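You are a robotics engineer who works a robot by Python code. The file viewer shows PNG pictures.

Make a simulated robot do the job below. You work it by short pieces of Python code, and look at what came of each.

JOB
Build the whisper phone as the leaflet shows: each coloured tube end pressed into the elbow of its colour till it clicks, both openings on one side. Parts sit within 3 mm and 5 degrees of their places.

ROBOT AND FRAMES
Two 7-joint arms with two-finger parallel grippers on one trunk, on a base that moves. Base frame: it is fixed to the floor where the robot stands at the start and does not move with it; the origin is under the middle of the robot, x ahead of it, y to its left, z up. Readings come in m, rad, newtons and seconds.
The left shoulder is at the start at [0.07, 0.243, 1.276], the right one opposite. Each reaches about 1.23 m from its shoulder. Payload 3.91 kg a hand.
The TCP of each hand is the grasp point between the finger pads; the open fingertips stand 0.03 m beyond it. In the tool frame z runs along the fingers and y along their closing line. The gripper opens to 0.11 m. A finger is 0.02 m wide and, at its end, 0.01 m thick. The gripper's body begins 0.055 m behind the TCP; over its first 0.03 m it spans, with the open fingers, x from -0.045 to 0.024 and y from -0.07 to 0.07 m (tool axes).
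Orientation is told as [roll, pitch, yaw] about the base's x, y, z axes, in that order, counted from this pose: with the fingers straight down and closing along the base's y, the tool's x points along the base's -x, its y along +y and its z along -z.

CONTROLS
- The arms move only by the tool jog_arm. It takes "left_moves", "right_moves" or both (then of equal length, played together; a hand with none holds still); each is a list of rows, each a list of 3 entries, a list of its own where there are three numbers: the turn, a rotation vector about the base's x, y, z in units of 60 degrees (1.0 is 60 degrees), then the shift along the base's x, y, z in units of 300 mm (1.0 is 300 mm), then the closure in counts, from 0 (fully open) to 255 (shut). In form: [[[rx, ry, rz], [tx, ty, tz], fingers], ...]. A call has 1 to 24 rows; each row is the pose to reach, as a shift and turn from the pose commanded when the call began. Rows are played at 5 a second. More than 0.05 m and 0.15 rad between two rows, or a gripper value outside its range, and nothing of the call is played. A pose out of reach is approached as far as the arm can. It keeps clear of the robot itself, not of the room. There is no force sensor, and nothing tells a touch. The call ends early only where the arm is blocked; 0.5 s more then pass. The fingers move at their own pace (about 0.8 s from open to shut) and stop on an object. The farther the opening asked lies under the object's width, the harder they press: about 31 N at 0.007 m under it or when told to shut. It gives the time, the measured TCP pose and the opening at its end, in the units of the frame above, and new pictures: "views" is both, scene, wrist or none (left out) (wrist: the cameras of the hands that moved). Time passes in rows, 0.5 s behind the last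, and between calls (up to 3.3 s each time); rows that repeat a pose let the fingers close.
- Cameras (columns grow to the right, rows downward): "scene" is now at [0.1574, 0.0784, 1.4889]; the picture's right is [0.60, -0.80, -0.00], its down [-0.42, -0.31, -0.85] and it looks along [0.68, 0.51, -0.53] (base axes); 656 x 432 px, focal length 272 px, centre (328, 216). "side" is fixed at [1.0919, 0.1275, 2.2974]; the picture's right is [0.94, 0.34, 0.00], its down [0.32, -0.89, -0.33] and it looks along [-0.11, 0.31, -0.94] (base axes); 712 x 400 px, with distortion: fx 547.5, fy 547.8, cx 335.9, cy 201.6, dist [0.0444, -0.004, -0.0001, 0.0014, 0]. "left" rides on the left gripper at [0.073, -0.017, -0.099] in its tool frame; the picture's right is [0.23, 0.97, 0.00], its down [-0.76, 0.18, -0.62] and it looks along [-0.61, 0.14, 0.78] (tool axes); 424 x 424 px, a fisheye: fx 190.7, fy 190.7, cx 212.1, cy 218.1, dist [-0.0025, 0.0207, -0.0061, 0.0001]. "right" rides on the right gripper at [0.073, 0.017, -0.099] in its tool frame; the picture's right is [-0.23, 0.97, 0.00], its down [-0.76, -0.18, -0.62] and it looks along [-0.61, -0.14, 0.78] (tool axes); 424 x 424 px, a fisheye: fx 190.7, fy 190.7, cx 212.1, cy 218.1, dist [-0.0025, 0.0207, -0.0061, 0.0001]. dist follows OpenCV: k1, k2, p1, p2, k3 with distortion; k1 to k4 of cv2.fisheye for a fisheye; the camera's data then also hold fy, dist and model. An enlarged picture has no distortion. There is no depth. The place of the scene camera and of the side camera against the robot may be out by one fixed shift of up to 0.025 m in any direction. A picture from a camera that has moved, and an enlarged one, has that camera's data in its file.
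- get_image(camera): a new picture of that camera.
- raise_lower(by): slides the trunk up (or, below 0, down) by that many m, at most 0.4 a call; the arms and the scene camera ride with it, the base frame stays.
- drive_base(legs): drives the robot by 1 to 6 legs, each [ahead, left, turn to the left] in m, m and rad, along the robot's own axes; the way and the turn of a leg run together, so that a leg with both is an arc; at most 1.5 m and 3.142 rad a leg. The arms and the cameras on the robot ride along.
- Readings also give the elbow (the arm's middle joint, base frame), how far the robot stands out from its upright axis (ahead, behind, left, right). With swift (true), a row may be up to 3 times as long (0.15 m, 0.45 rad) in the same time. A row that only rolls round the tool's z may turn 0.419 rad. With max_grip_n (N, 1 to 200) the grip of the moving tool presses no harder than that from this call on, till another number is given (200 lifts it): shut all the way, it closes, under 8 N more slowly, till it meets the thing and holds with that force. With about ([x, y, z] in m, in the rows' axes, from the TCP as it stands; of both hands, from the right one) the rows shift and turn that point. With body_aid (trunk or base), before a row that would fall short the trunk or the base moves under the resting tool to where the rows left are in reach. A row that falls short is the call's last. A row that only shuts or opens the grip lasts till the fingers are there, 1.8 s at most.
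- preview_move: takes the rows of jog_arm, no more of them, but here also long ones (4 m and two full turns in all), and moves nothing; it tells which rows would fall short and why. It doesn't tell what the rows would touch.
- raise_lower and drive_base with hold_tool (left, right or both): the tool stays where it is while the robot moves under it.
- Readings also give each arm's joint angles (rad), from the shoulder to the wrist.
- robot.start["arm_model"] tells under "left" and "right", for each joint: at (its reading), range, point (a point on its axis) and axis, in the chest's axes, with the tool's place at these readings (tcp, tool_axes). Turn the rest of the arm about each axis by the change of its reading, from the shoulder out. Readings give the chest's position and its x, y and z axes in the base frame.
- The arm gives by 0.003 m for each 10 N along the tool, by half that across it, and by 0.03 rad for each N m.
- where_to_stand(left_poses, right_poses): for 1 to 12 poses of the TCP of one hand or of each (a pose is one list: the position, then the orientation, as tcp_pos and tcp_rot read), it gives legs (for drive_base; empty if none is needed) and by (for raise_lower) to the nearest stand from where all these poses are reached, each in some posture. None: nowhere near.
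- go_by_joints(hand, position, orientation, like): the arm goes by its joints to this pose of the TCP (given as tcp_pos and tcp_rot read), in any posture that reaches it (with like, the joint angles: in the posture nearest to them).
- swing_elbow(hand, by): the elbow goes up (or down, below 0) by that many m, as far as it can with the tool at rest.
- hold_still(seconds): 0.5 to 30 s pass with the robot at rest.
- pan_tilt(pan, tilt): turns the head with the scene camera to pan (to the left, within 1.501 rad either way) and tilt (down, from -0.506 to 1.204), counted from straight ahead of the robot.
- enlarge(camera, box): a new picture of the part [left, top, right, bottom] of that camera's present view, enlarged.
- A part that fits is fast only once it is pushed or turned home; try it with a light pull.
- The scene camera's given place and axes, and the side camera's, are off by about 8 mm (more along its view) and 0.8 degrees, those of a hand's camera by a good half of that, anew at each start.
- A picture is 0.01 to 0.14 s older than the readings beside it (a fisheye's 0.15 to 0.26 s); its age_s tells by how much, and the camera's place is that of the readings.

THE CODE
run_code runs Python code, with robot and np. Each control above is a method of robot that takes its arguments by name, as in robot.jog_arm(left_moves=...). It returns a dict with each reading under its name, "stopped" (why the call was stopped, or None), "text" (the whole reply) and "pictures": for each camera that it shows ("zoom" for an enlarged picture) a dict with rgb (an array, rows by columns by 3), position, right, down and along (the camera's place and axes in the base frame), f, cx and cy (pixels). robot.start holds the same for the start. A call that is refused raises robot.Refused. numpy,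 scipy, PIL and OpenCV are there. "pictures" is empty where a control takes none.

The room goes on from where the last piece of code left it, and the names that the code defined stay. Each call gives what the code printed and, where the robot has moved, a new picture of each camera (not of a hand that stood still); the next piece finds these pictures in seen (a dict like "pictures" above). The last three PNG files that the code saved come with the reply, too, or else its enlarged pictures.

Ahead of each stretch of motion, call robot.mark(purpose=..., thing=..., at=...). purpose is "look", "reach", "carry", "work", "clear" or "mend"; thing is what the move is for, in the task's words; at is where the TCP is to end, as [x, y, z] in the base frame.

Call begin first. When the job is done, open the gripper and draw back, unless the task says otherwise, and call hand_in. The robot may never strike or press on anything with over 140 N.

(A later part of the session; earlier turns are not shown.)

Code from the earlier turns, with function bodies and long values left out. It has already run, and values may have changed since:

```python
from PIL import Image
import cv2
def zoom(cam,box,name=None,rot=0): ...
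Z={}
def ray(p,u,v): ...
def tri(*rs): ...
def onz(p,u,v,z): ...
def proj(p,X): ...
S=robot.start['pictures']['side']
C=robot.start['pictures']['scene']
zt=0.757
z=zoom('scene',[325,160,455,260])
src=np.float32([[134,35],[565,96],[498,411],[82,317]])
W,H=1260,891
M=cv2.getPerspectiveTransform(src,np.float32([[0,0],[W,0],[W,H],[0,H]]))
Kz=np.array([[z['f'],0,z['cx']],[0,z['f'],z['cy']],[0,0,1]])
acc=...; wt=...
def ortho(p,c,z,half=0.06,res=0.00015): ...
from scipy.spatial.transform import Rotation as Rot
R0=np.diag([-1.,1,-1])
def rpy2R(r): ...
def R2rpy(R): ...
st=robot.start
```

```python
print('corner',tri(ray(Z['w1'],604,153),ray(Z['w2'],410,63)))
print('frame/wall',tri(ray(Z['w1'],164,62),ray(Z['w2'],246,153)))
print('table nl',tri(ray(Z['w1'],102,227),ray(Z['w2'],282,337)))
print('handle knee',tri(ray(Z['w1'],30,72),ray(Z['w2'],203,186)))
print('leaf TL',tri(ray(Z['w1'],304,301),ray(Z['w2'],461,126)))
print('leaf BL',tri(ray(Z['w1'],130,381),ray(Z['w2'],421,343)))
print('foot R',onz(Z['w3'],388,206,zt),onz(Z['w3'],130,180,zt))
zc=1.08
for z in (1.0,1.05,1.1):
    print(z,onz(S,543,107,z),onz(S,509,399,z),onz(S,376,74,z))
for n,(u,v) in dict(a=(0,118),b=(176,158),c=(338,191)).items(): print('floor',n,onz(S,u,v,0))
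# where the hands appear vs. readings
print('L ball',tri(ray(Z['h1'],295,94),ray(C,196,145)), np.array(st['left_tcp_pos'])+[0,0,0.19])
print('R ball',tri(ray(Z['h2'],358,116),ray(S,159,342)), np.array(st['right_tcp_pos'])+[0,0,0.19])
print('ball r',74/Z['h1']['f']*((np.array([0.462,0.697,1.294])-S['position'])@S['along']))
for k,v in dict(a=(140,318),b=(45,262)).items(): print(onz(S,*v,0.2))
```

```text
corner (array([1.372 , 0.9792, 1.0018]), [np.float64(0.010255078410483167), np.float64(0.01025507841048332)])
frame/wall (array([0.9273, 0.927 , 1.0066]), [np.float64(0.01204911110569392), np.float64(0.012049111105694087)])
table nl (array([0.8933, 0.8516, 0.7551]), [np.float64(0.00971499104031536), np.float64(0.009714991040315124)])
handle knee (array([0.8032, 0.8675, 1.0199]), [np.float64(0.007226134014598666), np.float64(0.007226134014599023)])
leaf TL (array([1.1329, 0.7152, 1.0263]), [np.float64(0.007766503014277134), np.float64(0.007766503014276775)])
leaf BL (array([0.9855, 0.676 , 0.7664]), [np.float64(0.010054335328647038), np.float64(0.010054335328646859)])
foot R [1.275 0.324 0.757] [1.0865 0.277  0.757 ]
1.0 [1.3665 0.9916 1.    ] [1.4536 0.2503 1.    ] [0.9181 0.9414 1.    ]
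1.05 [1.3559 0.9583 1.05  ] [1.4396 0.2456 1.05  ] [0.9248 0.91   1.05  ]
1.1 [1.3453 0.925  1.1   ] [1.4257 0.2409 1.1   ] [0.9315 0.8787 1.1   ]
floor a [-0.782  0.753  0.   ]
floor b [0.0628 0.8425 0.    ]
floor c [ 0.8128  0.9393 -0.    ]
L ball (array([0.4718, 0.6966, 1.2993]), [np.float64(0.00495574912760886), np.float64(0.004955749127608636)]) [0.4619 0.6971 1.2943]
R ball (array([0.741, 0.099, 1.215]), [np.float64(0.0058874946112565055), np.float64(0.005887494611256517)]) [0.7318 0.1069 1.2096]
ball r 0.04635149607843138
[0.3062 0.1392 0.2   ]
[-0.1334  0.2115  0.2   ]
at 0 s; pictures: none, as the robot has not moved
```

```python
AM={h:{k:np.array(v,float) for k,v in st['arm_model'][h].items()} for h in ('left','right')}
def rv2R(v): return cv2.Rodrigues(np.array(v,float))[0]
def R2rv(R): return Rot.from_matrix(R).as_rotvec()
def Rz(a): return rv2R([0,0,a])
def fk(h,q,ch):
    m=AM[h]; R=np.array(ch[1]); t=np.array(ch[0],float); P=[];A=[]
    for i in range(7):
        p=m['point'][i]; a=m['axis'][i]/np.linalg.norm(m['axis'][i])
        P.append(R@p+t);A.append(R@a)
        Ri=rv2R(a*(q[i]-m['at'][i])); t=t+R@(p-Ri@p); R=R@Ri
    return R@m['tcp']+t,R@m['tool_axes'].T,np.array(P),np.array(A)
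def chest_of(r):
    return (np.array(r['chest position']),np.array(r['chest axes']).T)
def chest_at(x,y,hd,dz): return (np.array([x,y,1.2743+dz])+Rz(hd)@np.array([0.0094,0.0078,0]),Rz(hd))
def ik(h,q,ch,p,R,elb=None,it=40):
    q=np.array(q,float); lo,hi=AM[h]['range'].T
    for k in range(it):
        t,Rt,P,A=fk(h,q,ch)
        e=np.r_[p-t,0.3*R2rv(R@Rt.T)]
        J=np.vstack([np.cross(A,t-P).T,0.3*A.T])
        Ji=J.T@np.linalg.inv(J@J.T+1e-4*np.eye(6))
        dq=Ji@e
        if elb is not None:
            Je=np.zeros(7);Je[:3]=np.cross(A[:3],P[3]-P[:3])[:,2]
            N=np.eye(7)-np.linalg.pinv(J)@J; g=N@Je
            dq+=g*np.clip((elb-P[3][2])/(g@g+1e-3),-1,1)*0.7
        n=np.abs(dq).max()
        q=np.clip(q+dq*min(1,0.3/max(n,1e-9)),lo,hi)
        if n<1e-4: break
    return q,np.linalg.norm(e)
# obstacles
LTL=np.array([1.133,0.715,1.03]);LTR=np.array([1.235,0.303,1.03]);LBL=np.array([0.985,0.676,0.757]);LBR=np.array([1.087,0.27,0.757])
def d_leaf(X):
    e1=LTR-LTL;e2=LBL-LTL;D=X-LTL
    u=np.clip(D@e1/(e1@e1),0,1);v=np.clip(D@e2/(e2@e2),0,1)
    return np.linalg.norm(D-u[:,None]*e1-v[:,None]*e2,axis=1)
def d_lwall(X):
    d=(0.925+0.113*(X[:,0]-0.927)-X[:,1])*0.9936
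    return d-np.where(X[:,0]<0.95,0.02,0)
def d_fwall(X): return (1.370+0.115*(0.98-X[:,1])-X[:,0])*0.9934
def d_handle(X):
    a=np.array([0.69,0.852,1.02]);b=np.array([0.81,0.866,1.02]);e=b-a;u=np.clip((X-a)@e/(e@e),0,1)
    return np.linalg.norm(X-a-u[:,None]*e,axis=1)-0.012
def d_table(X):
    dx=np.maximum(0.89+0.112*(0.852-X[:,1])-X[:,0],0);dz=np.maximum(X[:,2]-0.757,0)
    return np.hypot(dx,dz)
OBS=dict(leaf=d_leaf,lwall=d_lwall,fwall=d_fwall,handle=d_handle,table=d_table)
def boxpts(x,y,z,n=4):
    return np.array([[a,b,c] for a in np.linspace(*x,n) for b in np.linspace(*y,n) for c in np.linspace(*z,n)])
def handpts(h,p,R):
    s=-1 if h=='left' else 1
    B=np.vstack([boxpts((-0.024,0.024),(-0.066,0.066),(-0.10,-0.055)),boxpts((-0.047,0),(-0.02,0.02),(-0.11,-0.06),3),boxpts((0.055,0.092),(s*0.017-0.018,s*0.017+0.018),(-0.12,-0.085),3)])
    return p+B@R.T
def clear(h,q,ch):
    t,R,P,A=fk(h,q,ch)
    u=np.linspace(0,1,14)[:,None]
    X=np.vstack([P[1]+u*(P[3]-P[1]),P[3]+u*(P[5]-P[3]),P[5]+u*(t-0.11*R[:,2]-P[5])])
    r=np.r_[np.full(14,0.075),np.linspace(0.07,0.048,14),np.full(14,0.045)]
    Hp=handpts(h,t,R)
    return {k:(round(float((f(X)-r).min()),3),round(float(f(Hp).min()),3)) for k,f in OBS.items()}
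def toolR(x,z):
    z=np.array(z,float);z/=np.linalg.norm(z);x=np.array(x,float);x-=z*(x@z);x/=np.linalg.norm(x)
    return np.stack([x,np.cross(z,x),z],1)
def dirv(deg): return np.array([np.cos(np.radians(deg)),np.sin(np.radians(deg)),0])
U=np.array([0,0,1.]);s20,c20=np.sin(np.radians(20)),np.cos(np.radians(20))
keys=dict(red=('right',np.array([1.33,0.637,0.79]),toolR(dirv(92.5),-U*c20+dirv(-87.5)*s20)),
 tube=('left',np.array([0.948,0.756,0.87]),toolR(dirv(210),-U)),
 green=('left',np.array([1.319,0.79,0.82]),toolR(dirv(187),-U)),
 ring=('left',np.array([1.155,0.805,0.79]),toolR(dirv(187),-U)),
 blue=('left',np.array([1.027,0.785,0.79]),toolR(dirv(269),-U*c20+dirv(269)*s20)))
q0={h:np.array(st[h+'_joint angles']) for h in AM}
for (x,y,hd,dz) in [(0.58,0.28,25,0.15),(0.58,0.30,35,0.15),(0.58,0.36,20,0.15),(0.58,0.30,30,0.05)]:
    ch=chest_at(x,y,np.radians(hd),dz);print('stance',x,y,hd,dz)
    for k,(h,p,R) in keys.items():
        for de in (-0.25,-0.1):
            q,e=ik(h,q0[h],ch,p,R,elb=ch[0][2]+de,it=80)
            c=clear(h,q,ch)
            print(' ',k,de,q.round(2),round(e,3),fk(h,q,ch)[2][3].round(2),{k:v for k,v in c.items() if min(v)<0.07 and k!='table'})
```

```text
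stance 0.58 0.28 25 0.15
  red -0.25 [ 1.09  0.13 -1.69  0.95 -1.96  1.51 -0.24] 0.0 [1.19 0.27 1.17] {'leaf': (0.015, 0.163), 'fwall': (0.026, 0.009)}
  red -0.1 [ 1.43 -0.08 -2.55  0.95 -1.12  1.07 -0.26] 0.0 [1.2  0.37 1.32] {'fwall': (0.026, 0.009)}
  tube -0.25 [ 0.61  1.   -1.22  2.08  0.91 -1.39  1.13] 0.0 [0.53 1.01 1.17] {'leaf': (0.105, 0.067), 'lwall': (-0.225, 0.08), 'handle': (0.015, 0.105)}
  tube -0.1 [ 1.3   0.97 -2.06  2.08  1.04 -1.05  1.37] 0.0 [0.64 1.05 1.32] {'leaf': (0.105, 0.067), 'lwall': (-0.254, 0.08), 'handle': (0.063, 0.105)}
  green -0.25 [ 1.03  0.43 -1.46  1.12  1.18 -1.26  0.41] 0.0 [0.86 0.89 1.17] {'leaf': (0.064, 0.134), 'lwall': (-0.069, 0.112), 'fwall': (0.024, 0.025)}
  green -0.1 [ 1.41  0.33 -2.22  1.12  1.76 -0.88  0.45] 0.0 [0.94 0.88 1.32] {'lwall': (-0.051, 0.112), 'fwall': (0.024, 0.025)}
  ring -0.25 [ 0.94  0.7  -1.51  1.51  1.1  -1.21  0.57] 0.0 [0.73 0.97 1.17] {'leaf': (0.055, 0.061), 'lwall': (-0.166, 0.079), 'handle': (0.044, 0.273)}
  ring -0.1 [ 1.39  0.59 -2.22  1.51  1.43 -0.82  0.71] 0.0 [0.83 0.98 1.32] {'leaf': (0.055, 0.061), 'lwall': (-0.155, 0.079)}
  blue -0.25 [ 0.76  0.91 -1.39  1.7   1.38 -1.07  1.82] 0.0 [0.6  1.01 1.17] {'leaf': (0.086, 0.03), 'lwall': (-0.213, 0.067), 'handle': (0.004, 0.197)}
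  blue -0.1 [ 1.35  0.82 -2.23  1.7   1.72 -0.65  1.83] 0.0 [0.73 1.03 1.32] {'leaf': (0.086, 0.03), 'lwall': (-0.222, 0.067)}
stance 0.58 0.3 35 0.15
  red -0.25 [ 1.06  0.41 -1.62  1.17 -1.98  1.52 -0.14] 0.0 [1.24 0.25 1.17] {'leaf': (0.033, 0.163), 'fwall': (0.026, 0.009)}
  red -0.1 [ 1.43  0.25 -2.37  1.17 -1.38  1.11 -0.09] 0.0 [1.26 0.36 1.32] {'fwall': (0.026, 0.009)}
  tube -0.25 [ 0.87  0.81 -1.5   2.01  0.95 -1.38  1.15] 0.0 [0.54 1.02 1.17] {'leaf': (0.105, 0.067), 'lwall': (-0.232, 0.08), 'handle': (0.015, 0.105)}
  tube -0.1 [ 1.36  0.73 -2.11  2.01  1.09 -1.05  1.37] 0.0 [0.64 1.05 1.32] {'leaf': (0.105, 0.067), 'lwall': (-0.253, 0.08), 'handle': (0.063, 0.105)}
  green -0.25 [ 1.07  0.18 -1.53  0.97  1.19 -1.26  0.35] 0.0 [0.85 0.86 1.17] {'leaf': (0.056, 0.134), 'lwall': (-0.042, 0.112), 'fwall': (0.024, 0.025)}
  green -0.1 [ 1.42  0.05 -2.33  0.97  1.94 -0.86  0.35] 0.0 [0.93 0.85 1.32] {'lwall': (-0.015, 0.112), 'fwall': (0.024, 0.025)}
  ring -0.25 [ 1.03  0.48 -1.64  1.42  1.13 -1.2   0.55] 0.0 [0.72 0.96 1.17] {'leaf': (0.055, 0.061), 'lwall': (-0.157, 0.079), 'handle': (0.041, 0.273)}
  ring -0.1 [ 1.41  0.34 -2.26  1.42  1.52 -0.81  0.66] 0.0 [0.83 0.96 1.32] {'leaf': (0.054, 0.061), 'lwall': (-0.14, 0.079)}
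  blue -0.25 [ 0.94  0.71 -1.6   1.63  1.41 -1.07  1.82] 0.0 [0.6  1.01 1.17] {'leaf': (0.086, 0.03), 'lwall': (-0.215, 0.067), 'handle': (0.005, 0.197)}
  blue -0.1 [ 1.39  0.57 -2.27  1.63  1.79 -0.65  1.8 ] 0.0 [0.72 1.02 1.32] {'leaf': (0.086, 0.03), 'lwall': (-0.216, 0.067)}
stance 0.58 0.36 20 0.15
  red -0.25 [ 1.09  0.18 -1.72  1.09 -1.99  1.51 -0.24] 0.0 [1.2  0.26 1.17] {'leaf': (0.017, 0.163), 'fwall': (0.026, 0.009)}
  red -0.1 [ 1.43 -0.01 -2.44  1.09 -1.32  1.09 -0.2 ] 0.0 [1.22 0.37 1.32] {'fwall': (0.026, 0.009)}
  tube -0.25 [ 0.62  1.01 -1.31  2.17  0.85 -1.39  1.34] 0.0 [0.6  1.09 1.17] {'leaf': (0.105, 0.067), 'lwall': (-0.298, 0.08), 'handle': (0.014, 0.105)}
  tube -0.1 [ 1.31  0.94 -2.14  2.17  0.94 -1.06  1.62] 0.0 [0.73 1.12 1.32] {'leaf': (0.105, 0.067), 'lwall': (-0.311, 0.08)}
  green -0.25 [ 1.02  0.5  -1.48  1.27  1.16 -1.27  0.59] 0.0 [0.88 0.97 1.17] {'lwall': (-0.146, 0.112), 'fwall': (0.024, 0.025)}
  green -0.1 [ 1.4   0.4  -2.18  1.27  1.63 -0.89  0.66] 0.0 [0.97 0.96 1.32] {'lwall': (-0.104, 0.112), 'fwall': (0.024, 0.025)}
  ring -0.25 [ 0.92  0.74 -1.54  1.63  1.05 -1.21  0.75] 0.0 [0.76 1.05 1.17] {'leaf': (0.055, 0.061), 'lwall': (-0.237, 0.079)}
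  ring -0.1 [ 1.38  0.63 -2.23  1.63  1.32 -0.83  0.93] 0.0 [0.88 1.04 1.32] {'leaf': (0.055, 0.061), 'lwall': (-0.216, 0.079)}
  blue -0.25 [ 0.72  0.95 -1.41  1.83  1.28 -1.02  2.01] 0.0 [0.64 1.09 1.17] {'leaf': (0.086, 0.03), 'lwall': (-0.289, 0.067), 'handle': (0.037, 0.197)}
  blue -0.1 [ 1.35  0.84 -2.27  1.83  1.52 -0.58  2.11] 0.0 [0.78 1.1  1.32] {'leaf': (0.086, 0.03), 'lwall': (-0.285, 0.067)}
stance 0.58 0.3 30 0.05
  red -0.25 [ 1.05  0.36 -1.43  1.27 -2.08  1.73 -0.17] 0.0 [1.23 0.22 1.07] {'leaf': (-0.035, 0.163), 'fwall': (0.026, 0.009)}
  red -0.1 [ 1.41  0.3  -2.05  1.27 -1.6   1.38 -0.07] 0.0 [1.27 0.28 1.22] {'leaf': (0.067, 0.163), 'fwall': (0.026, 0.009)}
  tube -0.25 [ 0.72  0.92 -1.18  2.18  1.   -1.58  1.16] 0.0 [0.53 1.03 1.07] {'leaf': (0.105, 0.067), 'lwall': (-0.241, 0.08), 'handle': (-0.023, 0.105)}
  tube -0.1 [ 1.29  0.94 -1.84  2.18  1.14 -1.27  1.33] 0.0 [0.6  1.07 1.22] {'leaf': (0.105, 0.067), 'lwall': (-0.279, 0.08), 'handle': (0.029, 0.105)}
  green -0.25 [ 1.04  0.35 -1.29  1.22  1.08 -1.48  0.42] 0.0 [0.84 0.91 1.07] {'leaf': (0.062, 0.134), 'lwall': (-0.086, 0.112), 'fwall': (0.024, 0.025), 'handle': (-0.015, 0.422)}
  green -0.1 [-1.15  2.57  0.98  1.52  1.64 -0.95  0.7 ] 0.423 [0.76 1.   1.5 ] {'lwall': (-0.185, -0.036), 'fwall': (0.065, 0.045)}
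  ring -0.25 [ 0.96  0.64 -1.38  1.63  1.08 -1.42  0.58] 0.0 [0.7  0.99 1.07] {'leaf': (0.055, 0.061), 'lwall': (-0.186, 0.079), 'handle': (0.003, 0.273)}
  ring -0.1 [ 1.37  0.6  -1.97  1.63  1.36 -1.08  0.71] 0.0 [0.77 1.01 1.22] {'leaf': (0.055, 0.061), 'lwall': (-0.202, 0.079)}
  blue -0.25 [ 0.81  0.86 -1.29  1.83  1.36 -1.27  1.9 ] 0.0 [0.57 1.02 1.07] {'leaf': (0.086, 0.03), 'lwall': (-0.233, 0.067), 'handle': (-0.006, 0.197)}
  blue -0.1 [ 1.33  0.83 -1.98  1.83  1.61 -0.9   1.94] 0.0 [0.65 1.06 1.22] {'leaf': (0.086, 0.03), 'lwall': (-0.261, 0.067), 'handle': (0.041, 0.197)}
at 0 s; pictures: none, as the robot has not moved
```

```python
def swivel(h,P):
    s,e,w=P[1],P[3],P[5]; ax=(w-s)/np.linalg.norm(w-s)
    dn=-U-ax*(-U@ax);dn/=np.linalg.norm(dn)
    out=np.cross(dn,ax)*(-1 if h=='left' else 1)
    v=e-s; return np.degrees(np.arctan2(v@out,v@dn))
def iks(h,q,ch,p,R,sw,it=60):
    q=np.array(q,float); lo,hi=AM[h]['range'].T
    for k in range(it):
        t,Rt,P,A=fk(h,q,ch)
        s0=swivel(h,P)
        Js=np.zeros(7)
        for i in range(4):
            P2=P.copy()
            for j in (3,5):
                if j>i: P2[j]=P[j]+1e-5*np.cross(A[i],P[j]-P[i])
            Js[i]=np.radians(swivel(h,P2)-s0)/1e-5
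        e=np.r_[p-t,0.3*R2rv(R@Rt.T),0.1*np.radians((sw-s0+180)%360-180)]
        J=np.vstack([np.cross(A,t-P).T,0.3*A.T,0.1*Js])
        dq=np.linalg.solve(J.T@J+1e-4*np.eye(7),J.T@e)
        n=np.abs(dq).max()
        q=np.clip(q+dq*min(1,0.3/max(n,1e-9)),lo,hi)
        if n<1e-3: break
    return q,np.linalg.norm(e)
ch0=chest_of(st)
for h in AM: print(h,'swivel now',swivel(h,fk(h,q0[h],ch0)[2]))
qs={'left':np.array([0.5,0.4,-0.5,1.6,0.6,-1.6,0.5]),'right':np.array([1.1,0.3,-1.7,1.2,-1.9,1.5,-0.2])}
for (x,y,hd,dz) in [(0.60,0.22,30,0.2),(0.60,0.15,35,0.15),(0.60,0.15,45,0.1),(0.55,0.25,30,0.2),(0.6,0.25,45,0.2)]:
    ch=chest_at(x,y,np.radians(hd),dz);print('stance',x,y,hd,dz)
    for k,(h,p,R) in keys.items():
        s=''
        q=qs[h]
        for sw in (0,15,30,45,60,75,90,110,130):
            q,e=iks(h,q,ch,p,R,sw)
            c=clear(h,q,ch); kk=min(c,key=lambda k:c[k][0] if k!='fwall' else c[k][0]+0.1)
            s+=f" {sw}:{'X' if e>0.004 else ''}{c[kk][0]:.2f}{kk[:2]}"
        print(' ',k,s,' q4',q[3].round(2))
```

```text
left swivel now 61.420183192879044
right swivel now 69.86754532696646
stance 0.6 0.22 30 0.2
  red  0:X-0.05le 15:X-0.05le 30:-0.06le 45:-0.04le 60:-0.01le 75:0.01le 90:0.03le 110:0.05le 130:0.07le  q4 0.77
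  tube  0:0.10lw 15:0.09ha 30:0.07ha 45:0.02lw 60:-0.06lw 75:-0.13lw 90:-0.17lw 110:-0.19lw 130:-0.17lw  q4 1.94
  green  0:-0.05le 15:-0.04le 30:-0.02le 45:0.00le 60:0.02le 75:0.02lw 90:0.01lw 110:0.01lw 130:0.03lw  q4 0.92
  ring  0:0.01le 15:0.02le 30:0.03le 45:0.00ha 60:-0.03lw 75:-0.07lw 90:-0.10lw 110:-0.10lw 130:-0.07lw  q4 1.34
  blue  0:0.04lw 15:0.04lw 30:0.03ha 45:-0.01ha 60:-0.05ha 75:-0.10lw 90:-0.14lw 110:-0.16lw 130:-0.14lw  q4 1.53
stance 0.6 0.15 35 0.15
  red  0:X-0.05le 15:X-0.06le 30:-0.05le 45:-0.05le 60:-0.03le 75:-0.00le 90:0.02le 110:0.05le 130:0.06le  q4 0.74
  tube  0:0.10lw 15:0.10ha 30:0.08ha 45:0.05ha 60:-0.01lw 75:-0.07lw 90:-0.11lw 110:-0.13lw 130:-0.11lw  q4 1.88
  green  0:-0.04le 15:-0.05le 30:-0.04le 45:-0.02le 60:-0.00le 75:0.01le 90:0.03le 110:0.04le 130:0.06le  q4 0.79
  ring  0:0.00le 15:0.02le 30:0.03le 45:0.04le 60:0.01ha 75:-0.01lw 90:-0.04lw 110:-0.04lw 130:-0.02lw  q4 1.27
  blue  0:0.04lw 15:0.04lw 30:0.04lw 45:0.01ha 60:-0.03ha 75:-0.04lw 90:-0.08lw 110:-0.10lw 130:-0.09lw  q4 1.46
stance 0.6 0.15 45 0.1
  red  0:X-0.05le 15:X-0.06le 30:-0.06le 45:-0.06le 60:-0.05le 75:-0.01le 90:0.04le 110:0.07le 130:0.09le  q4 1.06
  tube  0:X0.10lw 15:X0.10ha 30:0.08ha 45:0.05ha 60:-0.01lw 75:-0.07lw 90:-0.11lw 110:-0.12lw 130:-0.09lw  q4 1.85
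  green  0:-0.04le 15:-0.05le 30:-0.04le 45:-0.03le 60:-0.01le 75:-0.00le 90:0.01le 110:0.02le 130:0.03le  q4 0.65
  ring  0:0.00le 15:0.02le 30:0.03le 45:0.04le 60:0.01ha 75:0.00lw 90:-0.02lw 110:-0.03lw 130:0.00lw  q4 1.21
  blue  0:X0.04lw 15:0.04lw 30:0.04lw 45:0.02ha 60:-0.02ha 75:-0.04ha 90:-0.07lw 110:-0.09lw 130:-0.07lw  q4 1.43
stance 0.55 0.25 30 0.2
  red  0:X-0.05le 15:X-0.05le 30:X-0.04le 45:-0.04le 60:-0.02le 75:-0.00le 90:0.02le 110:0.04le 130:0.05le  q4 0.71
  tube  0:0.10lw 15:0.08ha 30:0.05ha 45:-0.02lw 60:-0.10lw 75:-0.16lw 90:-0.20lw 110:-0.21lw 130:-0.17lw  q4 1.88
  green  0:-0.04le 15:-0.03le 30:-0.01le 45:0.01le 60:0.02le 75:0.03le 90:0.03lw 110:0.03lw 130:0.05lw  q4 0.74
  ring  0:0.02le 15:0.03le 30:0.04le 45:-0.01ha 60:-0.04lw 75:-0.08lw 90:-0.10lw 110:-0.10lw 130:-0.07lw  q4 1.25
  blue  0:0.04lw 15:0.04lw 30:0.01ha 45:-0.04ha 60:-0.08lw 75:-0.13lw 90:-0.16lw 110:-0.17lw 130:-0.15lw  q4 1.47
stance 0.6 0.25 45 0.2
  red  0:X-0.05le 15:X-0.05le 30:X-0.06le 45:-0.05le 60:-0.02le 75:0.02le 90:0.06le 110:0.09le 130:0.09ta  q4 1.14
  tube  0:0.10lw 15:0.09ha 30:0.06ha 45:-0.00lw 60:-0.08lw 75:-0.14lw 90:-0.17lw 110:-0.19lw 130:-0.15lw  q4 1.84
  green  0:-0.03le 15:-0.02le 30:-0.01le 45:-0.00le 60:0.01le 75:0.02le 90:0.03le 110:0.05le 130:0.06le  q4 0.61
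  ring  0:0.01le 15:0.03le 30:0.04le 45:0.01ha 60:-0.02lw 75:-0.05lw 90:-0.07lw 110:-0.08lw 130:-0.05lw  q4 1.19
  blue  0:0.04lw 15:0.04lw 30:0.02ha 45:-0.02ha 60:-0.05lw 75:-0.10lw 90:-0.14lw 110:-0.15lw 130:-0.13lw  q4 1.41
at 0 s; pictures: none, as the robot has not moved
```

```python
Z['a1']=zoom('scene',[0,110,260,400],'a.png')
Z['a2']=zoom('side',[0,230,230,400],'b.png')
def clear(h,q,ch):
    t,R,P,A=fk(h,q,ch)
    u=np.linspace(0,1,20)[:,None]
    X=np.vstack([P[1]+u*(P[3]-P[1]),P[3]+u*(P[5]-P[3]),P[5]+u*(t-0.11*R[:,2]-P[5])])
    r=np.r_[np.full(20,0.068),np.linspace(0.062,0.043,20),np.linspace(0.047,0.04,20)]
    Hp=handpts(h,t,R)
    return {k:(round(float((f(X)-r).min()),3),round(float(f(Hp).min()),3)) for k,f in OBS.items()}
def mind(c,skip=('table',)):
    kk=min([k for k in c if k not in skip],key=lambda k:c[k][0]+(0.1 if k=='fwall' else 0)); return c[kk][0],kk
def tilted(xdeg,tilt,roll=0):
    # tilt>0: body leans away from the camera side; roll about tool x
    R=toolR(dirv(xdeg),-U*np.cos(np.radians(tilt))+dirv(xdeg)*np.sin(np.radians(tilt)))
    return rv2R(dirv(xdeg)*np.radians(roll))@R
keys=dict(red=('right',np.array([1.326,0.640,0.79]),tilted(92.5,-20,-7)),
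 tube=('left',np.array([0.948,0.756,0.875]),tilted(225,0)),
 green=('left',np.array([1.319,0.79,0.828]),tilted(187,0)),
 ring=('left',np.array([1.155,0.805,0.792]),tilted(187,0)),
 ringT=('left',np.array([1.155,0.81,0.792]),tilted(277,15)),
 blue=('left',np.array([1.027,0.787,0.79]),tilted(269,15)))
print(keys['red'][2])
for (x,y,hd,dz) in [(0.66,0.12,30,0.15),(0.66,0.05,35,0.1),(0.66,0.18,35,0.2),(0.66,0.12,45,0.15),(0.6,0.35,30,0.2),(0.62,0.42,35,0.2)]:
    ch=chest_at(x,y,np.radians(hd),dz);print('stance',x,y,hd,dz)
    for k,(h,p,R) in keys.items():
        s=''
        q=qs[h]
        for sw in (0,15,30,45,60,75,90,110,130):
            q,e=iks(h,q,ch,p,R,sw)
            d,kk=mind(clear(h,q,ch))
            s+=f" {sw}:{'X' if e>0.004 else ''}{d:.2f}{kk[:2]}"
        print(' ',k,s,' q4',q[3].round(2))
```

```text
[[ 0.0007  0.9916  0.1293]
 [ 0.9406  0.0433 -0.3367]
 [-0.3395  0.1219 -0.9327]]
stance 0.66 0.12 30 0.15
  red  0:X-0.05le 15:X-0.05le 30:X-0.05le 45:-0.04le 60:-0.02le 75:0.01le 90:0.03le 110:0.04le 130:0.05le  q4 0.74
  tube  0:0.10lw 15:0.10lw 30:0.10ha 45:0.08ha 60:0.05lw 75:-0.02lw 90:-0.07lw 110:-0.10lw 130:X-0.10lw  q4 1.97
  green  0:-0.04le 15:-0.05le 30:-0.03le 45:-0.01le 60:0.01le 75:0.03le 90:0.04lw 110:0.04lw 130:0.06lw  q4 1.08
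  ring  0:-0.00le 15:0.01le 30:0.03le 45:0.04le 60:0.02ha 75:-0.00lw 90:-0.03lw 110:-0.05lw 130:-0.03lw  q4 1.42
  ringT  0:0.03le 15:0.04lw 30:0.04lw 45:0.04lw 60:0.01ha 75:-0.00lw 90:-0.03lw 110:-0.05lw 130:-0.03lw  q4 1.33
  blue  0:0.05lw 15:0.05lw 30:0.05lw 45:0.04ha 60:0.01ha 75:-0.02ha 90:-0.05lw 110:-0.08lw 130:-0.08lw  q4 1.59
stance 0.66 0.05 35 0.1
  red  0:X-0.04le 15:X-0.05le 30:X-0.05le 45:-0.05le 60:-0.03le 75:-0.01le 90:0.01le 110:0.03le 130:0.04le  q4 0.64
  tube  0:X0.10lw 15:X0.10lw 30:0.10lw 45:0.09ha 60:0.07ha 75:0.04lw 90:-0.01lw 110:-0.04lw 130:X-0.03lw  q4 1.89
  green  0:-0.04le 15:-0.05le 30:-0.05le 45:-0.03le 60:-0.01le 75:0.01le 90:0.02le 110:0.04le 130:0.06le  q4 0.93
  ring  0:-0.01le 15:0.01le 30:0.02le 45:0.03le 60:0.04le 75:0.04ha 90:0.03lw 110:0.02lw 130:0.04lw  q4 1.32
  ringT  0:0.02le 15:0.04le 30:0.04lw 45:0.04lw 60:0.04ha 75:0.03ha 90:0.03lw 110:0.02lw 130:0.04lw  q4 1.2
  blue  0:X0.05lw 15:0.05lw 30:0.05lw 45:0.05lw 60:0.03ha 75:0.01ha 90:0.00ha 110:-0.02lw 130:-0.01lw  q4 1.49
stance 0.66 0.18 35 0.2
  red  0:X-0.05le 15:X-0.05le 30:X-0.05le 45:-0.04le 60:-0.01le 75:0.03le 90:0.05le 110:0.07le 130:0.08le  q4 0.95
  tube  0:0.10lw 15:0.10lw 30:0.09ha 45:0.07ha 60:0.00lw 75:-0.07lw 90:-0.12lw 110:-0.15lw 130:-0.14lw  q4 1.95
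  green  0:-0.04le 15:-0.04le 30:-0.02le 45:0.00le 60:0.02le 75:0.04lw 90:0.02lw 110:0.02lw 130:0.06lw  q4 1.01
  ring  0:0.01le 15:0.02le 30:0.03le 45:0.04le 60:0.01ha 75:-0.03lw 90:-0.06lw 110:-0.07lw 130:-0.05lw  q4 1.37
  ringT  0:0.04le 15:0.04lw 30:0.04lw 45:0.02ha 60:-0.00ha 75:-0.03lw 90:-0.06lw 110:-0.08lw 130:-0.06lw  q4 1.28
  blue  0:0.05lw 15:0.05lw 30:0.05lw 45:0.02ha 60:-0.01ha 75:-0.05lw 90:-0.09lw 110:-0.12lw 130:-0.11lw  q4 1.56
stance 0.66 0.12 45 0.15
  red  0:X-0.05le 15:X-0.05le 30:X-0.05le 45:-0.05le 60:-0.02le 75:0.03le 90:0.06le 110:0.08le 130:0.09le  q4 1.04
  tube  0:0.10lw 15:0.10lw 30:0.10ha 45:0.08ha 60:0.05lw 75:-0.01lw 90:-0.06lw 110:-0.08lw 130:-0.07lw  q4 1.85
  green  0:-0.04le 15:-0.04le 30:-0.03le 45:-0.02le 60:-0.00le 75:0.01le 90:0.03le 110:0.05le 130:0.06le  q4 0.78
  ring  0:-0.00le 15:0.01le 30:0.03le 45:0.04le 60:0.04le 75:0.03lw 90:0.01lw 110:-0.00lw 130:0.02lw  q4 1.24
  ringT  0:0.04le 15:0.04lw 30:0.04lw 45:0.04lw 60:0.03ha 75:0.03ha 90:0.01lw 110:-0.00lw 130:0.01lw  q4 1.13
  blue  0:0.05lw 15:0.05lw 30:0.05lw 45:0.04ha 60:0.01ha 75:-0.01ha 90:-0.03lw 110:-0.05lw 130:-0.04lw  q4 1.44
stance 0.6 0.35 30 0.2
  red  0:X-0.05le 15:X-0.05le 30:X-0.05le 45:-0.05le 60:-0.03le 75:0.01le 90:0.05le 110:0.08le 130:0.09le  q4 1.21
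  tube  0:0.10ha 15:0.07ha 30:-0.01lw 45:-0.11lw 60:-0.19lw 75:-0.25lw 90:-0.28lw 110:-0.28lw 130:-0.23lw  q4 2.06
  green  0:-0.02le 15:0.00le 30:0.01ha 45:-0.02lw 60:-0.06lw 75:-0.09lw 90:-0.10lw 110:-0.09lw 130:-0.03lw  q4 1.1
  ring  0:0.03le 15:0.04le 30:-0.02ha 45:-0.07lw 60:-0.13lw 75:-0.17lw 90:-0.20lw 110:-0.19lw 130:-0.15lw  q4 1.48
  ringT  0:0.04lw 15:0.03ha 30:-0.03ha 45:-0.08lw 60:-0.14lw 75:-0.18lw 90:-0.21lw 110:-0.21lw 130:-0.17lw  q4 1.44
  blue  0:0.05lw 15:0.04ha 30:-0.00lw 45:-0.09lw 60:-0.16lw 75:-0.21lw 90:-0.25lw 110:-0.26lw 130:-0.22lw  q4 1.7
stance 0.62 0.42 35 0.2
  red  0:X-0.05le 15:X-0.05le 30:X-0.04le 45:-0.05le 60:-0.04le 75:0.01le 90:0.06le 110:0.10le 130:0.11le  q4 1.45
  tube  0:0.08ha 15:0.03lw 30:-0.08lw 45:-0.17lw 60:-0.25lw 75:-0.30lw 90:-0.32lw 110:-0.31lw 130:-0.24lw  q4 2.09
  green  0:-0.01le 15:0.01ha 30:-0.04ha 45:-0.06lw 60:-0.10lw 75:-0.13lw 90:-0.14lw 110:-0.11lw 130:-0.07lw  q4 1.14
  ring  0:0.04le 15:0.02ha 30:-0.05lw 45:-0.12lw 60:-0.18lw 75:-0.22lw 90:-0.24lw 110:-0.23lw 130:-0.18lw  q4 1.52
  ringT  0:0.04lw 15:0.01ha 30:-0.06lw 45:-0.13lw 60:-0.19lw 75:-0.23lw 90:-0.26lw 110:-0.25lw 130:-0.21lw  q4 1.49
  blue  0:0.05lw 15:0.02ha 30:-0.06lw 45:-0.15lw 60:-0.22lw 75:-0.27lw 90:-0.30lw 110:-0.30lw 130:-0.25lw  q4 1.75
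at 0 s; pictures: a.png, b.png
```

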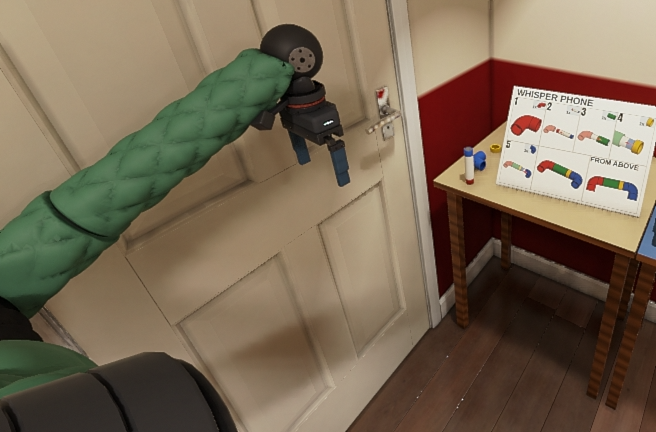

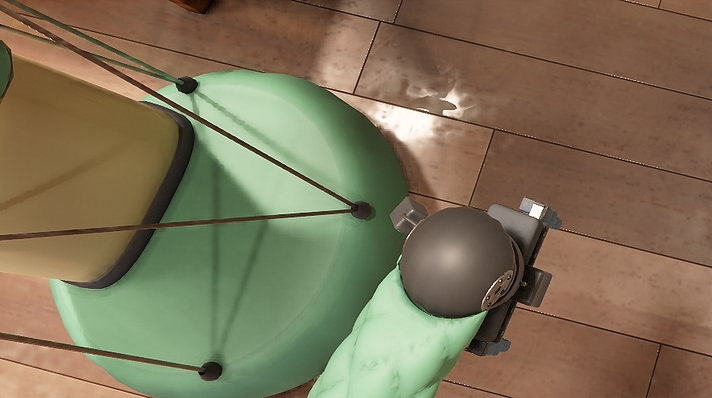

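```python
from scipy.spatial.transform import Slerp
from scipy.interpolate import PchipInterpolator
last=dict(robot.start); LOG=[]
def upd(r,tag=''):
    global last
    for k,v in r.items():
        if k!='pictures': last[k]=v
    LOG.append((tag,{k:v for k,v in r.items() if k!='pictures'}))
    return r
def pose(h,r=None):
    r=r or last
    return np.array(r[h+'_tcp_pos'],float),rpy2R(r[h+'_tcp_rot'])
GR={'left':0,'right':0}
def w2c(w): return float(np.clip(255*(1-w/0.11),0,255))
def path(h,wps,n=None,vmax=0.042,wmax=0.125,ease=True,start=None):
    """wps: list of (p,R); smooth path from the measured pose; returns list of (p,R)"""
    P=[start or pose(h)]+[(np.array(p,float),R) for p,R in wps]
    d=[max(np.linalg.norm(b[0]-a[0])/vmax,np.linalg.norm(R2rv(b[1]@a[1].T))/wmax,1e-3) for a,b in zip(P,P[1:])]
    s=np.r_[0,np.cumsum(d)]
    fp=PchipInterpolator(s,np.array([p for p,R in P]));fr=Slerp(s,Rot.from_matrix(np.array([R for p,R in P])))
    m=n or int(np.ceil(s[-1]))+1
    while True:
        w=np.ones(m)
        if ease and m>=4: w[0]=0.55;w[-1]=0.4;w[-2]=0.8
        u=np.minimum(np.cumsum(w)/w.sum()*s[-1],s[-1])
        out=[(fp(x),fr(x).as_matrix()) for x in u]
        q=[P[0]]+out
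        if n or all(np.linalg.norm(b[0]-a[0])<0.048 and np.linalg.norm(R2rv(b[1]@a[1].T))<0.143 for a,b in zip(q,q[1:])): return out
        m+=1
def rows(h,pl,g=None):
    p0,Rr=pose(h)
    if g is None: g=GR[h]
    gs=g if np.ndim(g) else [g]*len(pl)
    return [[(R2rv(R@Rr.T)/np.radians(60)).tolist(),((p-p0)/0.3).tolist(),int(round(gg))] for (p,R),gg in zip(pl,gs)]
def show(r):
    print('stopped:',r['stopped'],'clock',last['clock'])
    ch=chest_of(last)
    for h in AM:
        q=np.array(last[h+'_joint angles'])
        print(h,last[h+'_tcp_pos'],last[h+'_tcp_rot'],'w',last[h+'_width'],'q',q,'elb',last[h+'_elbow'],'sw',round(swivel(h,fk(h,q,ch)[2]),1))
    print('base',last['robot x, y, heading'],'chest',last['chest position'],last['trunk travel left (down, up)'])
def jog(L=None,R=None,gl=None,gr=None,tag='',**kw):
    a={}
    if L is not None: a['left_moves']=rows('left',L,gl)
    if R is not None: a['right_moves']=rows('right',R,gr)
    r=robot.jog_arm(**a,**kw)
    if L is not None: GR['left']=a['left_moves'][-1][2]
    if R is not None: GR['right']=a['right_moves'][-1][2]
    upd(r,tag); show(r); return r
def sim(h,pl,q=None,ch=None,verbose=True):
    q=np.array(last[h+'_joint angles']) if q is None else q; ch=ch or chest_of(last); worst={}
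    for p,R in pl:
        q,e=ik(h,q,ch,p,R,it=15)
        for k,v in clear(h,q,ch).items(): worst[k]=tuple(np.minimum(worst.get(k,(9,9)),v).round(3).tolist())
    P=fk(h,q,ch)[2]
    if verbose: print('sim',h,len(pl),'rows q',q.round(2),'err',round(e,4),'elb',P[3].round(3),'sw',round(swivel(h,P),1),worst)
    return q
pl=path('left',[((0.56,0.30,0.98),tilted(180,0))])
sim('left',pl)
print(robot.preview_move(left_moves=rows('left',pl))['text'])
robot.mark(purpose='reach',thing='tube',at=[0.56,0.30,0.98])
r=jog(L=pl,gl=w2c(0.06),tag='tuck')
print(r['text'])
```

```text
sim left 12 rows q [-0.88  2.27  0.48  2.28  1.58 -0.9   1.16] err 0.0 elb [0.37  0.646 1.478] sw 126.5 {'leaf': (0.562, 0.533), 'lwall': (-0.039, 0.107), 'fwall': (0.835, 0.833), 'handle': (0.288, 0.251), 'table': (0.474, 0.444)}
every row is in reach
stopped: stopped in row 3 (left hand): the arm was blocked; the commanded pose is now the measured one clock 0.9
left [0.4645, 0.6829, 1.0976] [-0.003, 0.004, 0.002] w 0.06 q [-0.506  1.166  0.829  2.103  1.389 -1.983  0.239] elb [0.002, 0.7489, 1.1014] sw 64.3
right [0.7309, 0.1074, 1.0198] [-0.001, 0.004, 0.0] w 0.1102 q [ 1.248  0.297 -1.286  1.705 -1.864  1.785 -1.81 ] elb [0.5725, -0.3654, 1.118] sw 69.9
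base [0.0004, -0.0019, 0.001] chest [0.0097, 0.0064, 1.2752] [-0.721, 0.219]
clock: 0.9
left_tcp_pos: [0.4645, 0.6829, 1.0976]
left_tcp_rot: [-0.003, 0.004, 0.002]
left_width: 0.06
left_joint angles: [-0.506, 1.166, 0.829, 2.103, 1.389, -1.983, 0.239]
left_elbow: [0.002, 0.7489, 1.1014]
right_tcp_pos: [0.7309, 0.1074, 1.0198]
right_tcp_rot: [-0.001, 0.004, 0.0]
right_width: 0.1102
right_joint angles: [1.248, 0.297, -1.286, 1.705, -1.864, 1.785, -1.81]
right_elbow: [0.5725, -0.3654, 1.118]
left joints allow a turn about the tool's z of: [3.142, -2.793]
trunk travel left (down, up): [-0.721, 0.219]
robot x, y, heading: [0.0004, -0.0019, 0.001]
stands out: [0.785, 0.27, 0.839, 0.442]
chest position: [0.0097, 0.0064, 1.2752]
chest axes: [[1.0, 0.0, -0.0073], [0.0, 1.0, -0.005], [0.0073, 0.005, 1.0]]
head pan, tilt: [0.639, 0.548]
stopped in row 3 (left hand): the arm was blocked; the commanded pose is now the measured one
at 1 s; pictures: scene, left, side
```

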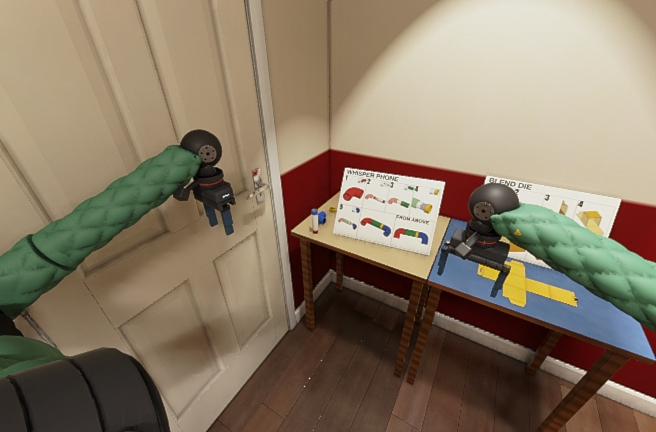

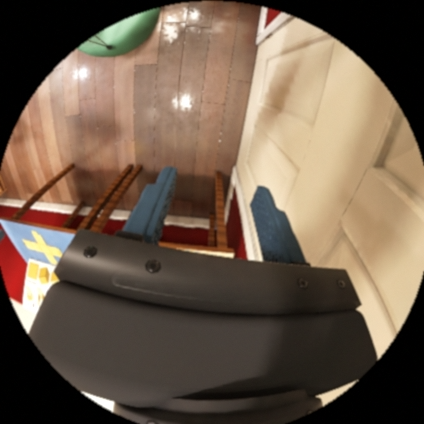

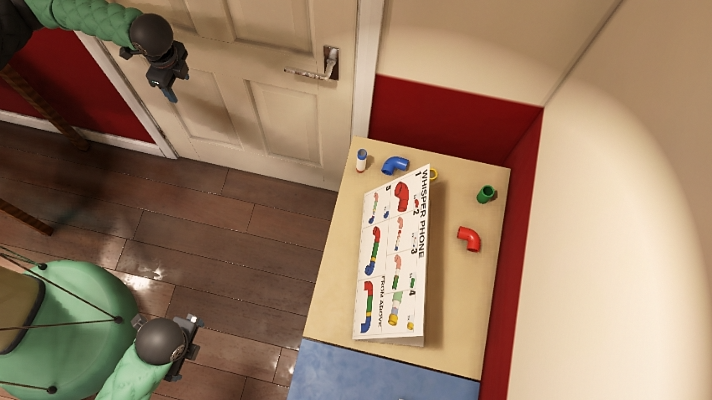

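```python
Z['e1']=zoom('side',[0,0,130,110],'a.png')
def clear(h,q,ch):
    t,R,P,A=fk(h,q,ch)
    u=np.linspace(0,1,20)[:,None]
    X=np.vstack([P[1]+u*(P[3]-P[1]),P[3]+u*(P[5]-P[3]),P[5]+u*(t-0.11*R[:,2]-P[5])])
    r=np.r_[np.linspace(0.07,0.085,20),np.interp(u[:,0],[0,0.15,0.35,1],[0.088,0.07,0.056,0.043]),np.linspace(0.047,0.04,20)]
    Hp=handpts(h,t,R)
    return {k:(round(float((f(X)-r).min()),3),round(float(f(Hp).min()),3)) for k,f in OBS.items()}
ch=chest_of(last); qn=np.array(last['left_joint angles'])
t,R,P,A=fk('left',qn,ch)
print('now',clear('left',qn,ch),P[3])
qq,_=ik('left',q0['left'],ch,t,R)
print('minnorm dq',qq-q0['left'],'real',qn-q0['left'])
for sw in (35,45,55):
  for p in ((0.56,0.30,0.98),(0.62,0.25,0.95)):
    qe,e=iks('left',qs['left'],ch,np.array(p),tilted(180,0),sw)
    print(sw,p,qe.round(2),round(e,4))
    o=[]
    for u in np.linspace(0,1,9):
        q=qn+(qe-qn)*u; t,R,P,A=fk('left',q,ch)
        o.append((clear('left',q,ch)['lwall'],t.round(2).tolist()))
    print('   ',o)
```

```text
now {'leaf': (0.643, 0.617), 'lwall': (-0.039, 0.104), 'fwall': (0.895, 0.893), 'handle': (0.298, 0.262), 'table': (0.604, 0.574)} [0.0013 0.7508 1.0992]
minnorm dq [-0.0073  0.0093 -0.0202  0.021   0.0098  0.0189  0.0349] real [-0.049  0.025  0.003  0.021  0.024  0.043  0.04 ]
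35 (0.56, 0.3, 0.98) [ 0.33  0.57 -0.2   2.29  0.89 -2.01  0.72] 0.1139
    [((-0.039, 0.104), [0.46, 0.68, 1.1]), ((-0.021, 0.125), [0.46, 0.66, 1.06]), ((0.001, 0.157), [0.47, 0.62, 1.03]), ((0.027, 0.199), [0.49, 0.58, 1.0]), ((0.057, 0.25), [0.52, 0.53, 0.98]), ((0.09, 0.309), [0.54, 0.47, 0.97]), ((0.127, 0.374), [0.57, 0.4, 0.97]), ((0.167, 0.443), [0.59, 0.33, 0.98]), ((0.21, 0.513), [0.6, 0.26, 1.0])]
35 (0.62, 0.25, 0.95) [ 0.42  0.51 -0.34  2.14  0.8  -2.01  0.72] 0.0847
    [((-0.039, 0.104), [0.46, 0.68, 1.1]), ((-0.019, 0.121), [0.47, 0.66, 1.06]), ((0.006, 0.152), [0.48, 0.63, 1.01]), ((0.035, 0.195), [0.51, 0.58, 0.97]), ((0.07, 0.252), [0.54, 0.53, 0.95]), ((0.109, 0.32), [0.57, 0.46, 0.93]), ((0.152, 0.397), [0.6, 0.39, 0.93]), ((0.198, 0.479), [0.63, 0.31, 0.94]), ((0.246, 0.564), [0.65, 0.22, 0.96])]
45 (0.56, 0.3, 0.98) [ 0.37  0.72 -0.31  2.28  1.01 -2.01  0.83] 0.0634
    [((-0.039, 0.104), [0.46, 0.68, 1.1]), ((-0.025, 0.13), [0.47, 0.65, 1.07]), ((-0.007, 0.165), [0.48, 0.62, 1.03]), ((0.013, 0.209), [0.5, 0.57, 1.01]), ((0.036, 0.259), [0.52, 0.52, 0.99]), ((0.061, 0.316), [0.54, 0.46, 0.98]), ((0.089, 0.377), [0.56, 0.4, 0.97]), ((0.119, 0.44), [0.57, 0.34, 0.98]), ((0.15, 0.505), [0.58, 0.28, 0.99])]
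45 (0.62, 0.25, 0.95) [ 0.48  0.65 -0.48  2.14  0.94 -2.01  0.84] 0.0398
    [((-0.039, 0.104), [0.46, 0.68, 1.1]), ((-0.022, 0.126), [0.47, 0.66, 1.06]), ((-0.002, 0.161), [0.49, 0.62, 1.02]), ((0.022, 0.207), [0.51, 0.57, 0.98]), ((0.05, 0.264), [0.54, 0.52, 0.96]), ((0.081, 0.33), [0.57, 0.45, 0.94]), ((0.115, 0.402), [0.59, 0.38, 0.94]), ((0.152, 0.479), [0.62, 0.31, 0.94]), ((0.19, 0.556), [0.63, 0.23, 0.95])]
55 (0.56, 0.3, 0.98) [ 0.45  0.85 -0.46  2.28  1.12 -2.01  0.92] 0.0117
    [((-0.039, 0.104), [0.46, 0.68, 1.1]), ((-0.028, 0.136), [0.47, 0.65, 1.07]), ((-0.014, 0.174), [0.48, 0.61, 1.04]), ((0.001, 0.219), [0.5, 0.56, 1.01]), ((0.018, 0.27), [0.52, 0.51, 1.0]), ((0.037, 0.324), [0.53, 0.46, 0.98]), ((0.057, 0.38), [0.55, 0.41, 0.98]), ((0.078, 0.438), [0.56, 0.35, 0.98]), ((0.1, 0.494), [0.56, 0.3, 0.98])]
55 (0.62, 0.25, 0.95) [ 0.58  0.77 -0.64  2.14  1.05 -1.99  0.93] 0.0
    [((-0.039, 0.104), [0.46, 0.68, 1.1]), ((-0.025, 0.132), [0.47, 0.65, 1.06]), ((-0.008, 0.171), [0.49, 0.61, 1.02]), ((0.012, 0.22), [0.52, 0.56, 0.99]), ((0.034, 0.278), [0.54, 0.51, 0.97]), ((0.059, 0.342), [0.57, 0.44, 0.95]), ((0.085, 0.41), [0.59, 0.38, 0.95]), ((0.114, 0.48), [0.61, 0.31, 0.95]), ((0.143, 0.548), [0.62, 0.25, 0.95])]
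at 1 s; pictures: a.png
```

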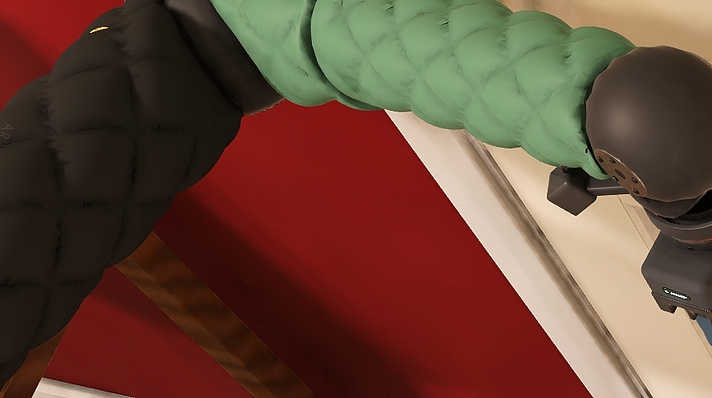

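```python
def d_lwall(X):
    d=(0.933+0.111*(X[:,0]-0.927)-X[:,1])*0.9936
    return d-np.where((X[:,0]<0.95)&(X[:,0]>0.82),0.02,0)
OBS['lwall']=d_lwall
print('now',clear('left',qn,chest_of(last)))
for n,(u,v) in dict(leg1=(408,384),leg2=(398,376),legL=(310,329)).items(): print(n,onz(C,u,v,0))
for n,(u,v) in dict(e1=(428,280),e2=(655,362)).items(): print(n,onz(C,u,v,0.757))
print('other legs',onz(S,85,150,0),onz(S,50,232,0))
keys=dict(red=('right',np.array([1.326,0.640,0.79]),tilted(92.5,-15,-7)),
 tube=('left',np.array([0.948,0.756,0.875]),tilted(225,0)),
 green=('left',np.array([1.319,0.79,0.828]),tilted(187,0)),
 ringT=('left',np.array([1.155,0.81,0.792]),tilted(277,15)),
 blue=('left',np.array([1.027,0.787,0.79]),tilted(269,15)))
def table(x,y,hd,dz,ks=None,sws=(45,60,75,90,105,120)):
    ch=chest_at(x,y,np.radians(hd),dz);print('stance',x,y,hd,dz)
    for k,(h,p,R) in keys.items():
        if ks and k not in ks: continue
        s=''
        q=qs[h]
        for sw in sws:
            q,e=iks(h,q,ch,p,R,sw)
            d,kk=mind(clear(h,q,ch))
            s+=f" {sw}:{'X' if e>0.004 else ''}{d:.2f}{kk[:2]}"
        print(' ',k,s,' q4',q[3].round(2))
for s in [(0.69,0.10,42,0.15),(0.69,0.06,42,0.12),(0.68,0.18,52,0.2),(0.68,0.12,55,0.2),(0.70,-0.05,22,0.15),(0.70,-0.02,30,0.15),(0.70,-0.08,12,0.2)]: table(*s)
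```

```text
now {'leaf': (0.643, 0.617), 'lwall': (-0.009, 0.133), 'fwall': (0.895, 0.893), 'handle': (0.298, 0.262), 'table': (0.604, 0.574)}
leg1 [0.9995 0.1865 0.    ]
leg2 [1.0063 0.2453 0.    ]
legL [0.9461 0.8039 0.    ]
e1 [0.9629 0.2166 0.757 ]
e2 [ 1.0276 -0.3879  0.757 ]
other legs [-0.3418  0.7395  0.    ] [-0.2967  0.3432  0.    ]
stance 0.69 0.1 42 0.15
  red  45:-0.06le 60:-0.02le 75:0.03le 90:0.07le 105:0.08le 120:0.09le  q4 1.04
  tube  45:0.09ha 60:0.06ha 75:0.02lw 90:-0.03lw 105:-0.06lw 120:-0.06lw  q4 1.89
  green  45:-0.02le 60:-0.00le 75:0.02le 90:0.03le 105:0.05le 120:0.06le  q4 0.93
  ringT  45:0.05lw 60:0.03ha 75:0.02ha 90:0.02lw 105:0.01lw 120:0.01lw  q4 1.2
  blue  45:0.05ha 60:0.02ha 75:-0.00ha 90:-0.01lw 105:-0.03lw 120:-0.04lw  q4 1.49
stance 0.69 0.06 42 0.12
  red  45:-0.06le 60:-0.03le 75:0.01le 90:0.05le 105:0.07le 120:0.08le  q4 0.96
  tube  45:0.09ha 60:0.07ha 75:0.05lw 90:0.01lw 105:-0.02lw 120:-0.03lw  q4 1.86
  green  45:-0.03le 60:-0.01le 75:0.01le 90:0.02le 105:0.04le 120:0.05le  q4 0.89
  ringT  45:0.05lw 60:0.05ha 75:0.03ha 90:0.04lw 105:0.04lw 120:0.03lw  q4 1.16
  blue  45:0.06lw 60:0.03ha 75:0.01ha 90:0.01ha 105:0.00lw 120:-0.00lw  q4 1.46
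stance 0.68 0.18 52 0.2
  red  45:-0.06le 60:-0.00le 75:0.05le 90:0.09le 105:-0.01fw 120:-0.01fw  q4 1.3
  tube  45:0.07ha 60:0.03lw 75:-0.04lw 90:-0.08lw 105:-0.10lw 120:-0.10lw  q4 1.83
  green  45:-0.00le 60:0.01le 75:0.03le 90:0.04le 105:0.05le 120:0.06le  q4 0.73
  ringT  45:0.04ha 60:0.02ha 75:0.02lw 90:-0.00lw 105:-0.01lw 120:-0.01lw  q4 1.1
  blue  45:0.03ha 60:-0.00ha 75:-0.01ha 90:-0.05lw 105:-0.07lw 120:-0.07lw  q4 1.42
stance 0.68 0.12 55 0.2
  red  45:-0.05le 60:-0.00le 75:0.05le 90:0.08le 105:0.10le 120:0.10le  q4 1.18
  tube  45:0.09ha 60:0.07ha 75:0.03lw 90:-0.01lw 105:-0.04lw 120:-0.04lw  q4 1.71
  green  45:0.01le 60:0.02le 75:0.02le 90:0.03le 105:0.03le 120:0.04le  q4 0.38
  ringT  45:0.05lw 60:0.05lw 75:0.05lw 90:0.05lw 105:0.05lw 120:0.05lw  q4 0.9
  blue  45:0.05ha 60:0.03ha 75:0.01ha 90:0.02ha 105:0.00lw 120:0.00lw  q4 1.26
stance 0.7 -0.05 22 0.15
  red  45:X-0.00le 60:X-0.00le 75:X-0.00le 90:X-0.08fw 105:X-0.11fw 120:X-0.13fw  q4 0.03
  tube  45:0.11lw 60:0.10ha 75:0.10ha 90:0.10ha 105:0.09lw 120:0.07lw  q4 1.77
  green  45:-0.03le 60:-0.02le 75:-0.00le 90:0.02le 105:0.04le 120:0.06le  q4 0.93
  ringT  45:0.05lw 60:0.05lw 75:0.05lw 90:0.05lw 105:0.05lw 120:0.05lw  q4 1.09
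  blue  45:0.06lw 60:0.06lw 75:0.05ha 90:0.05ha 105:0.06ha 120:0.06lw  q4 1.36
stance 0.7 -0.02 30 0.15
  red  45:X-0.03le 60:X-0.02le 75:X-0.02le 90:X-0.01le 105:X0.00le 120:X0.00le  q4 0.14
  tube  45:0.11ha 60:0.10ha 75:0.09ha 90:0.09lw 105:0.06lw 120:0.04lw  q4 1.78
  green  45:-0.03le 60:-0.02le 75:0.00le 90:0.02le 105:0.04le 120:0.05le  q4 0.88
  ringT  45:0.05lw 60:0.05lw 75:0.05lw 90:0.05lw 105:0.05lw 120:0.05lw  q4 1.08
  blue  45:0.06lw 60:0.06lw 75:0.04ha 90:0.04ha 105:0.05ha 120:0.05lw  q4 1.37
stance 0.7 -0.08 12 0.2
  red  45:X0.09le 60:X-0.04fw 75:X-0.08fw 90:X-0.12fw 105:X-0.14fw 120:X-0.16fw  q4 0.12
  tube  45:0.11lw 60:0.11lw 75:0.11ha 90:0.11ha 105:0.11lw 120:0.11lw  q4 1.68
  green  45:-0.02le 60:-0.01le 75:0.01le 90:0.03le 105:0.04le 120:0.06le  q4 0.86
  ringT  45:0.04le 60:0.05lw 75:0.05lw 90:0.05lw 105:0.05lw 120:0.05lw  q4 0.98
  blue  45:0.06lw 60:0.06lw 75:0.06lw 90:0.06lw 105:0.06lw 120:0.06lw  q4 1.25
at 1 s; pictures: none, as the robot has not moved
```

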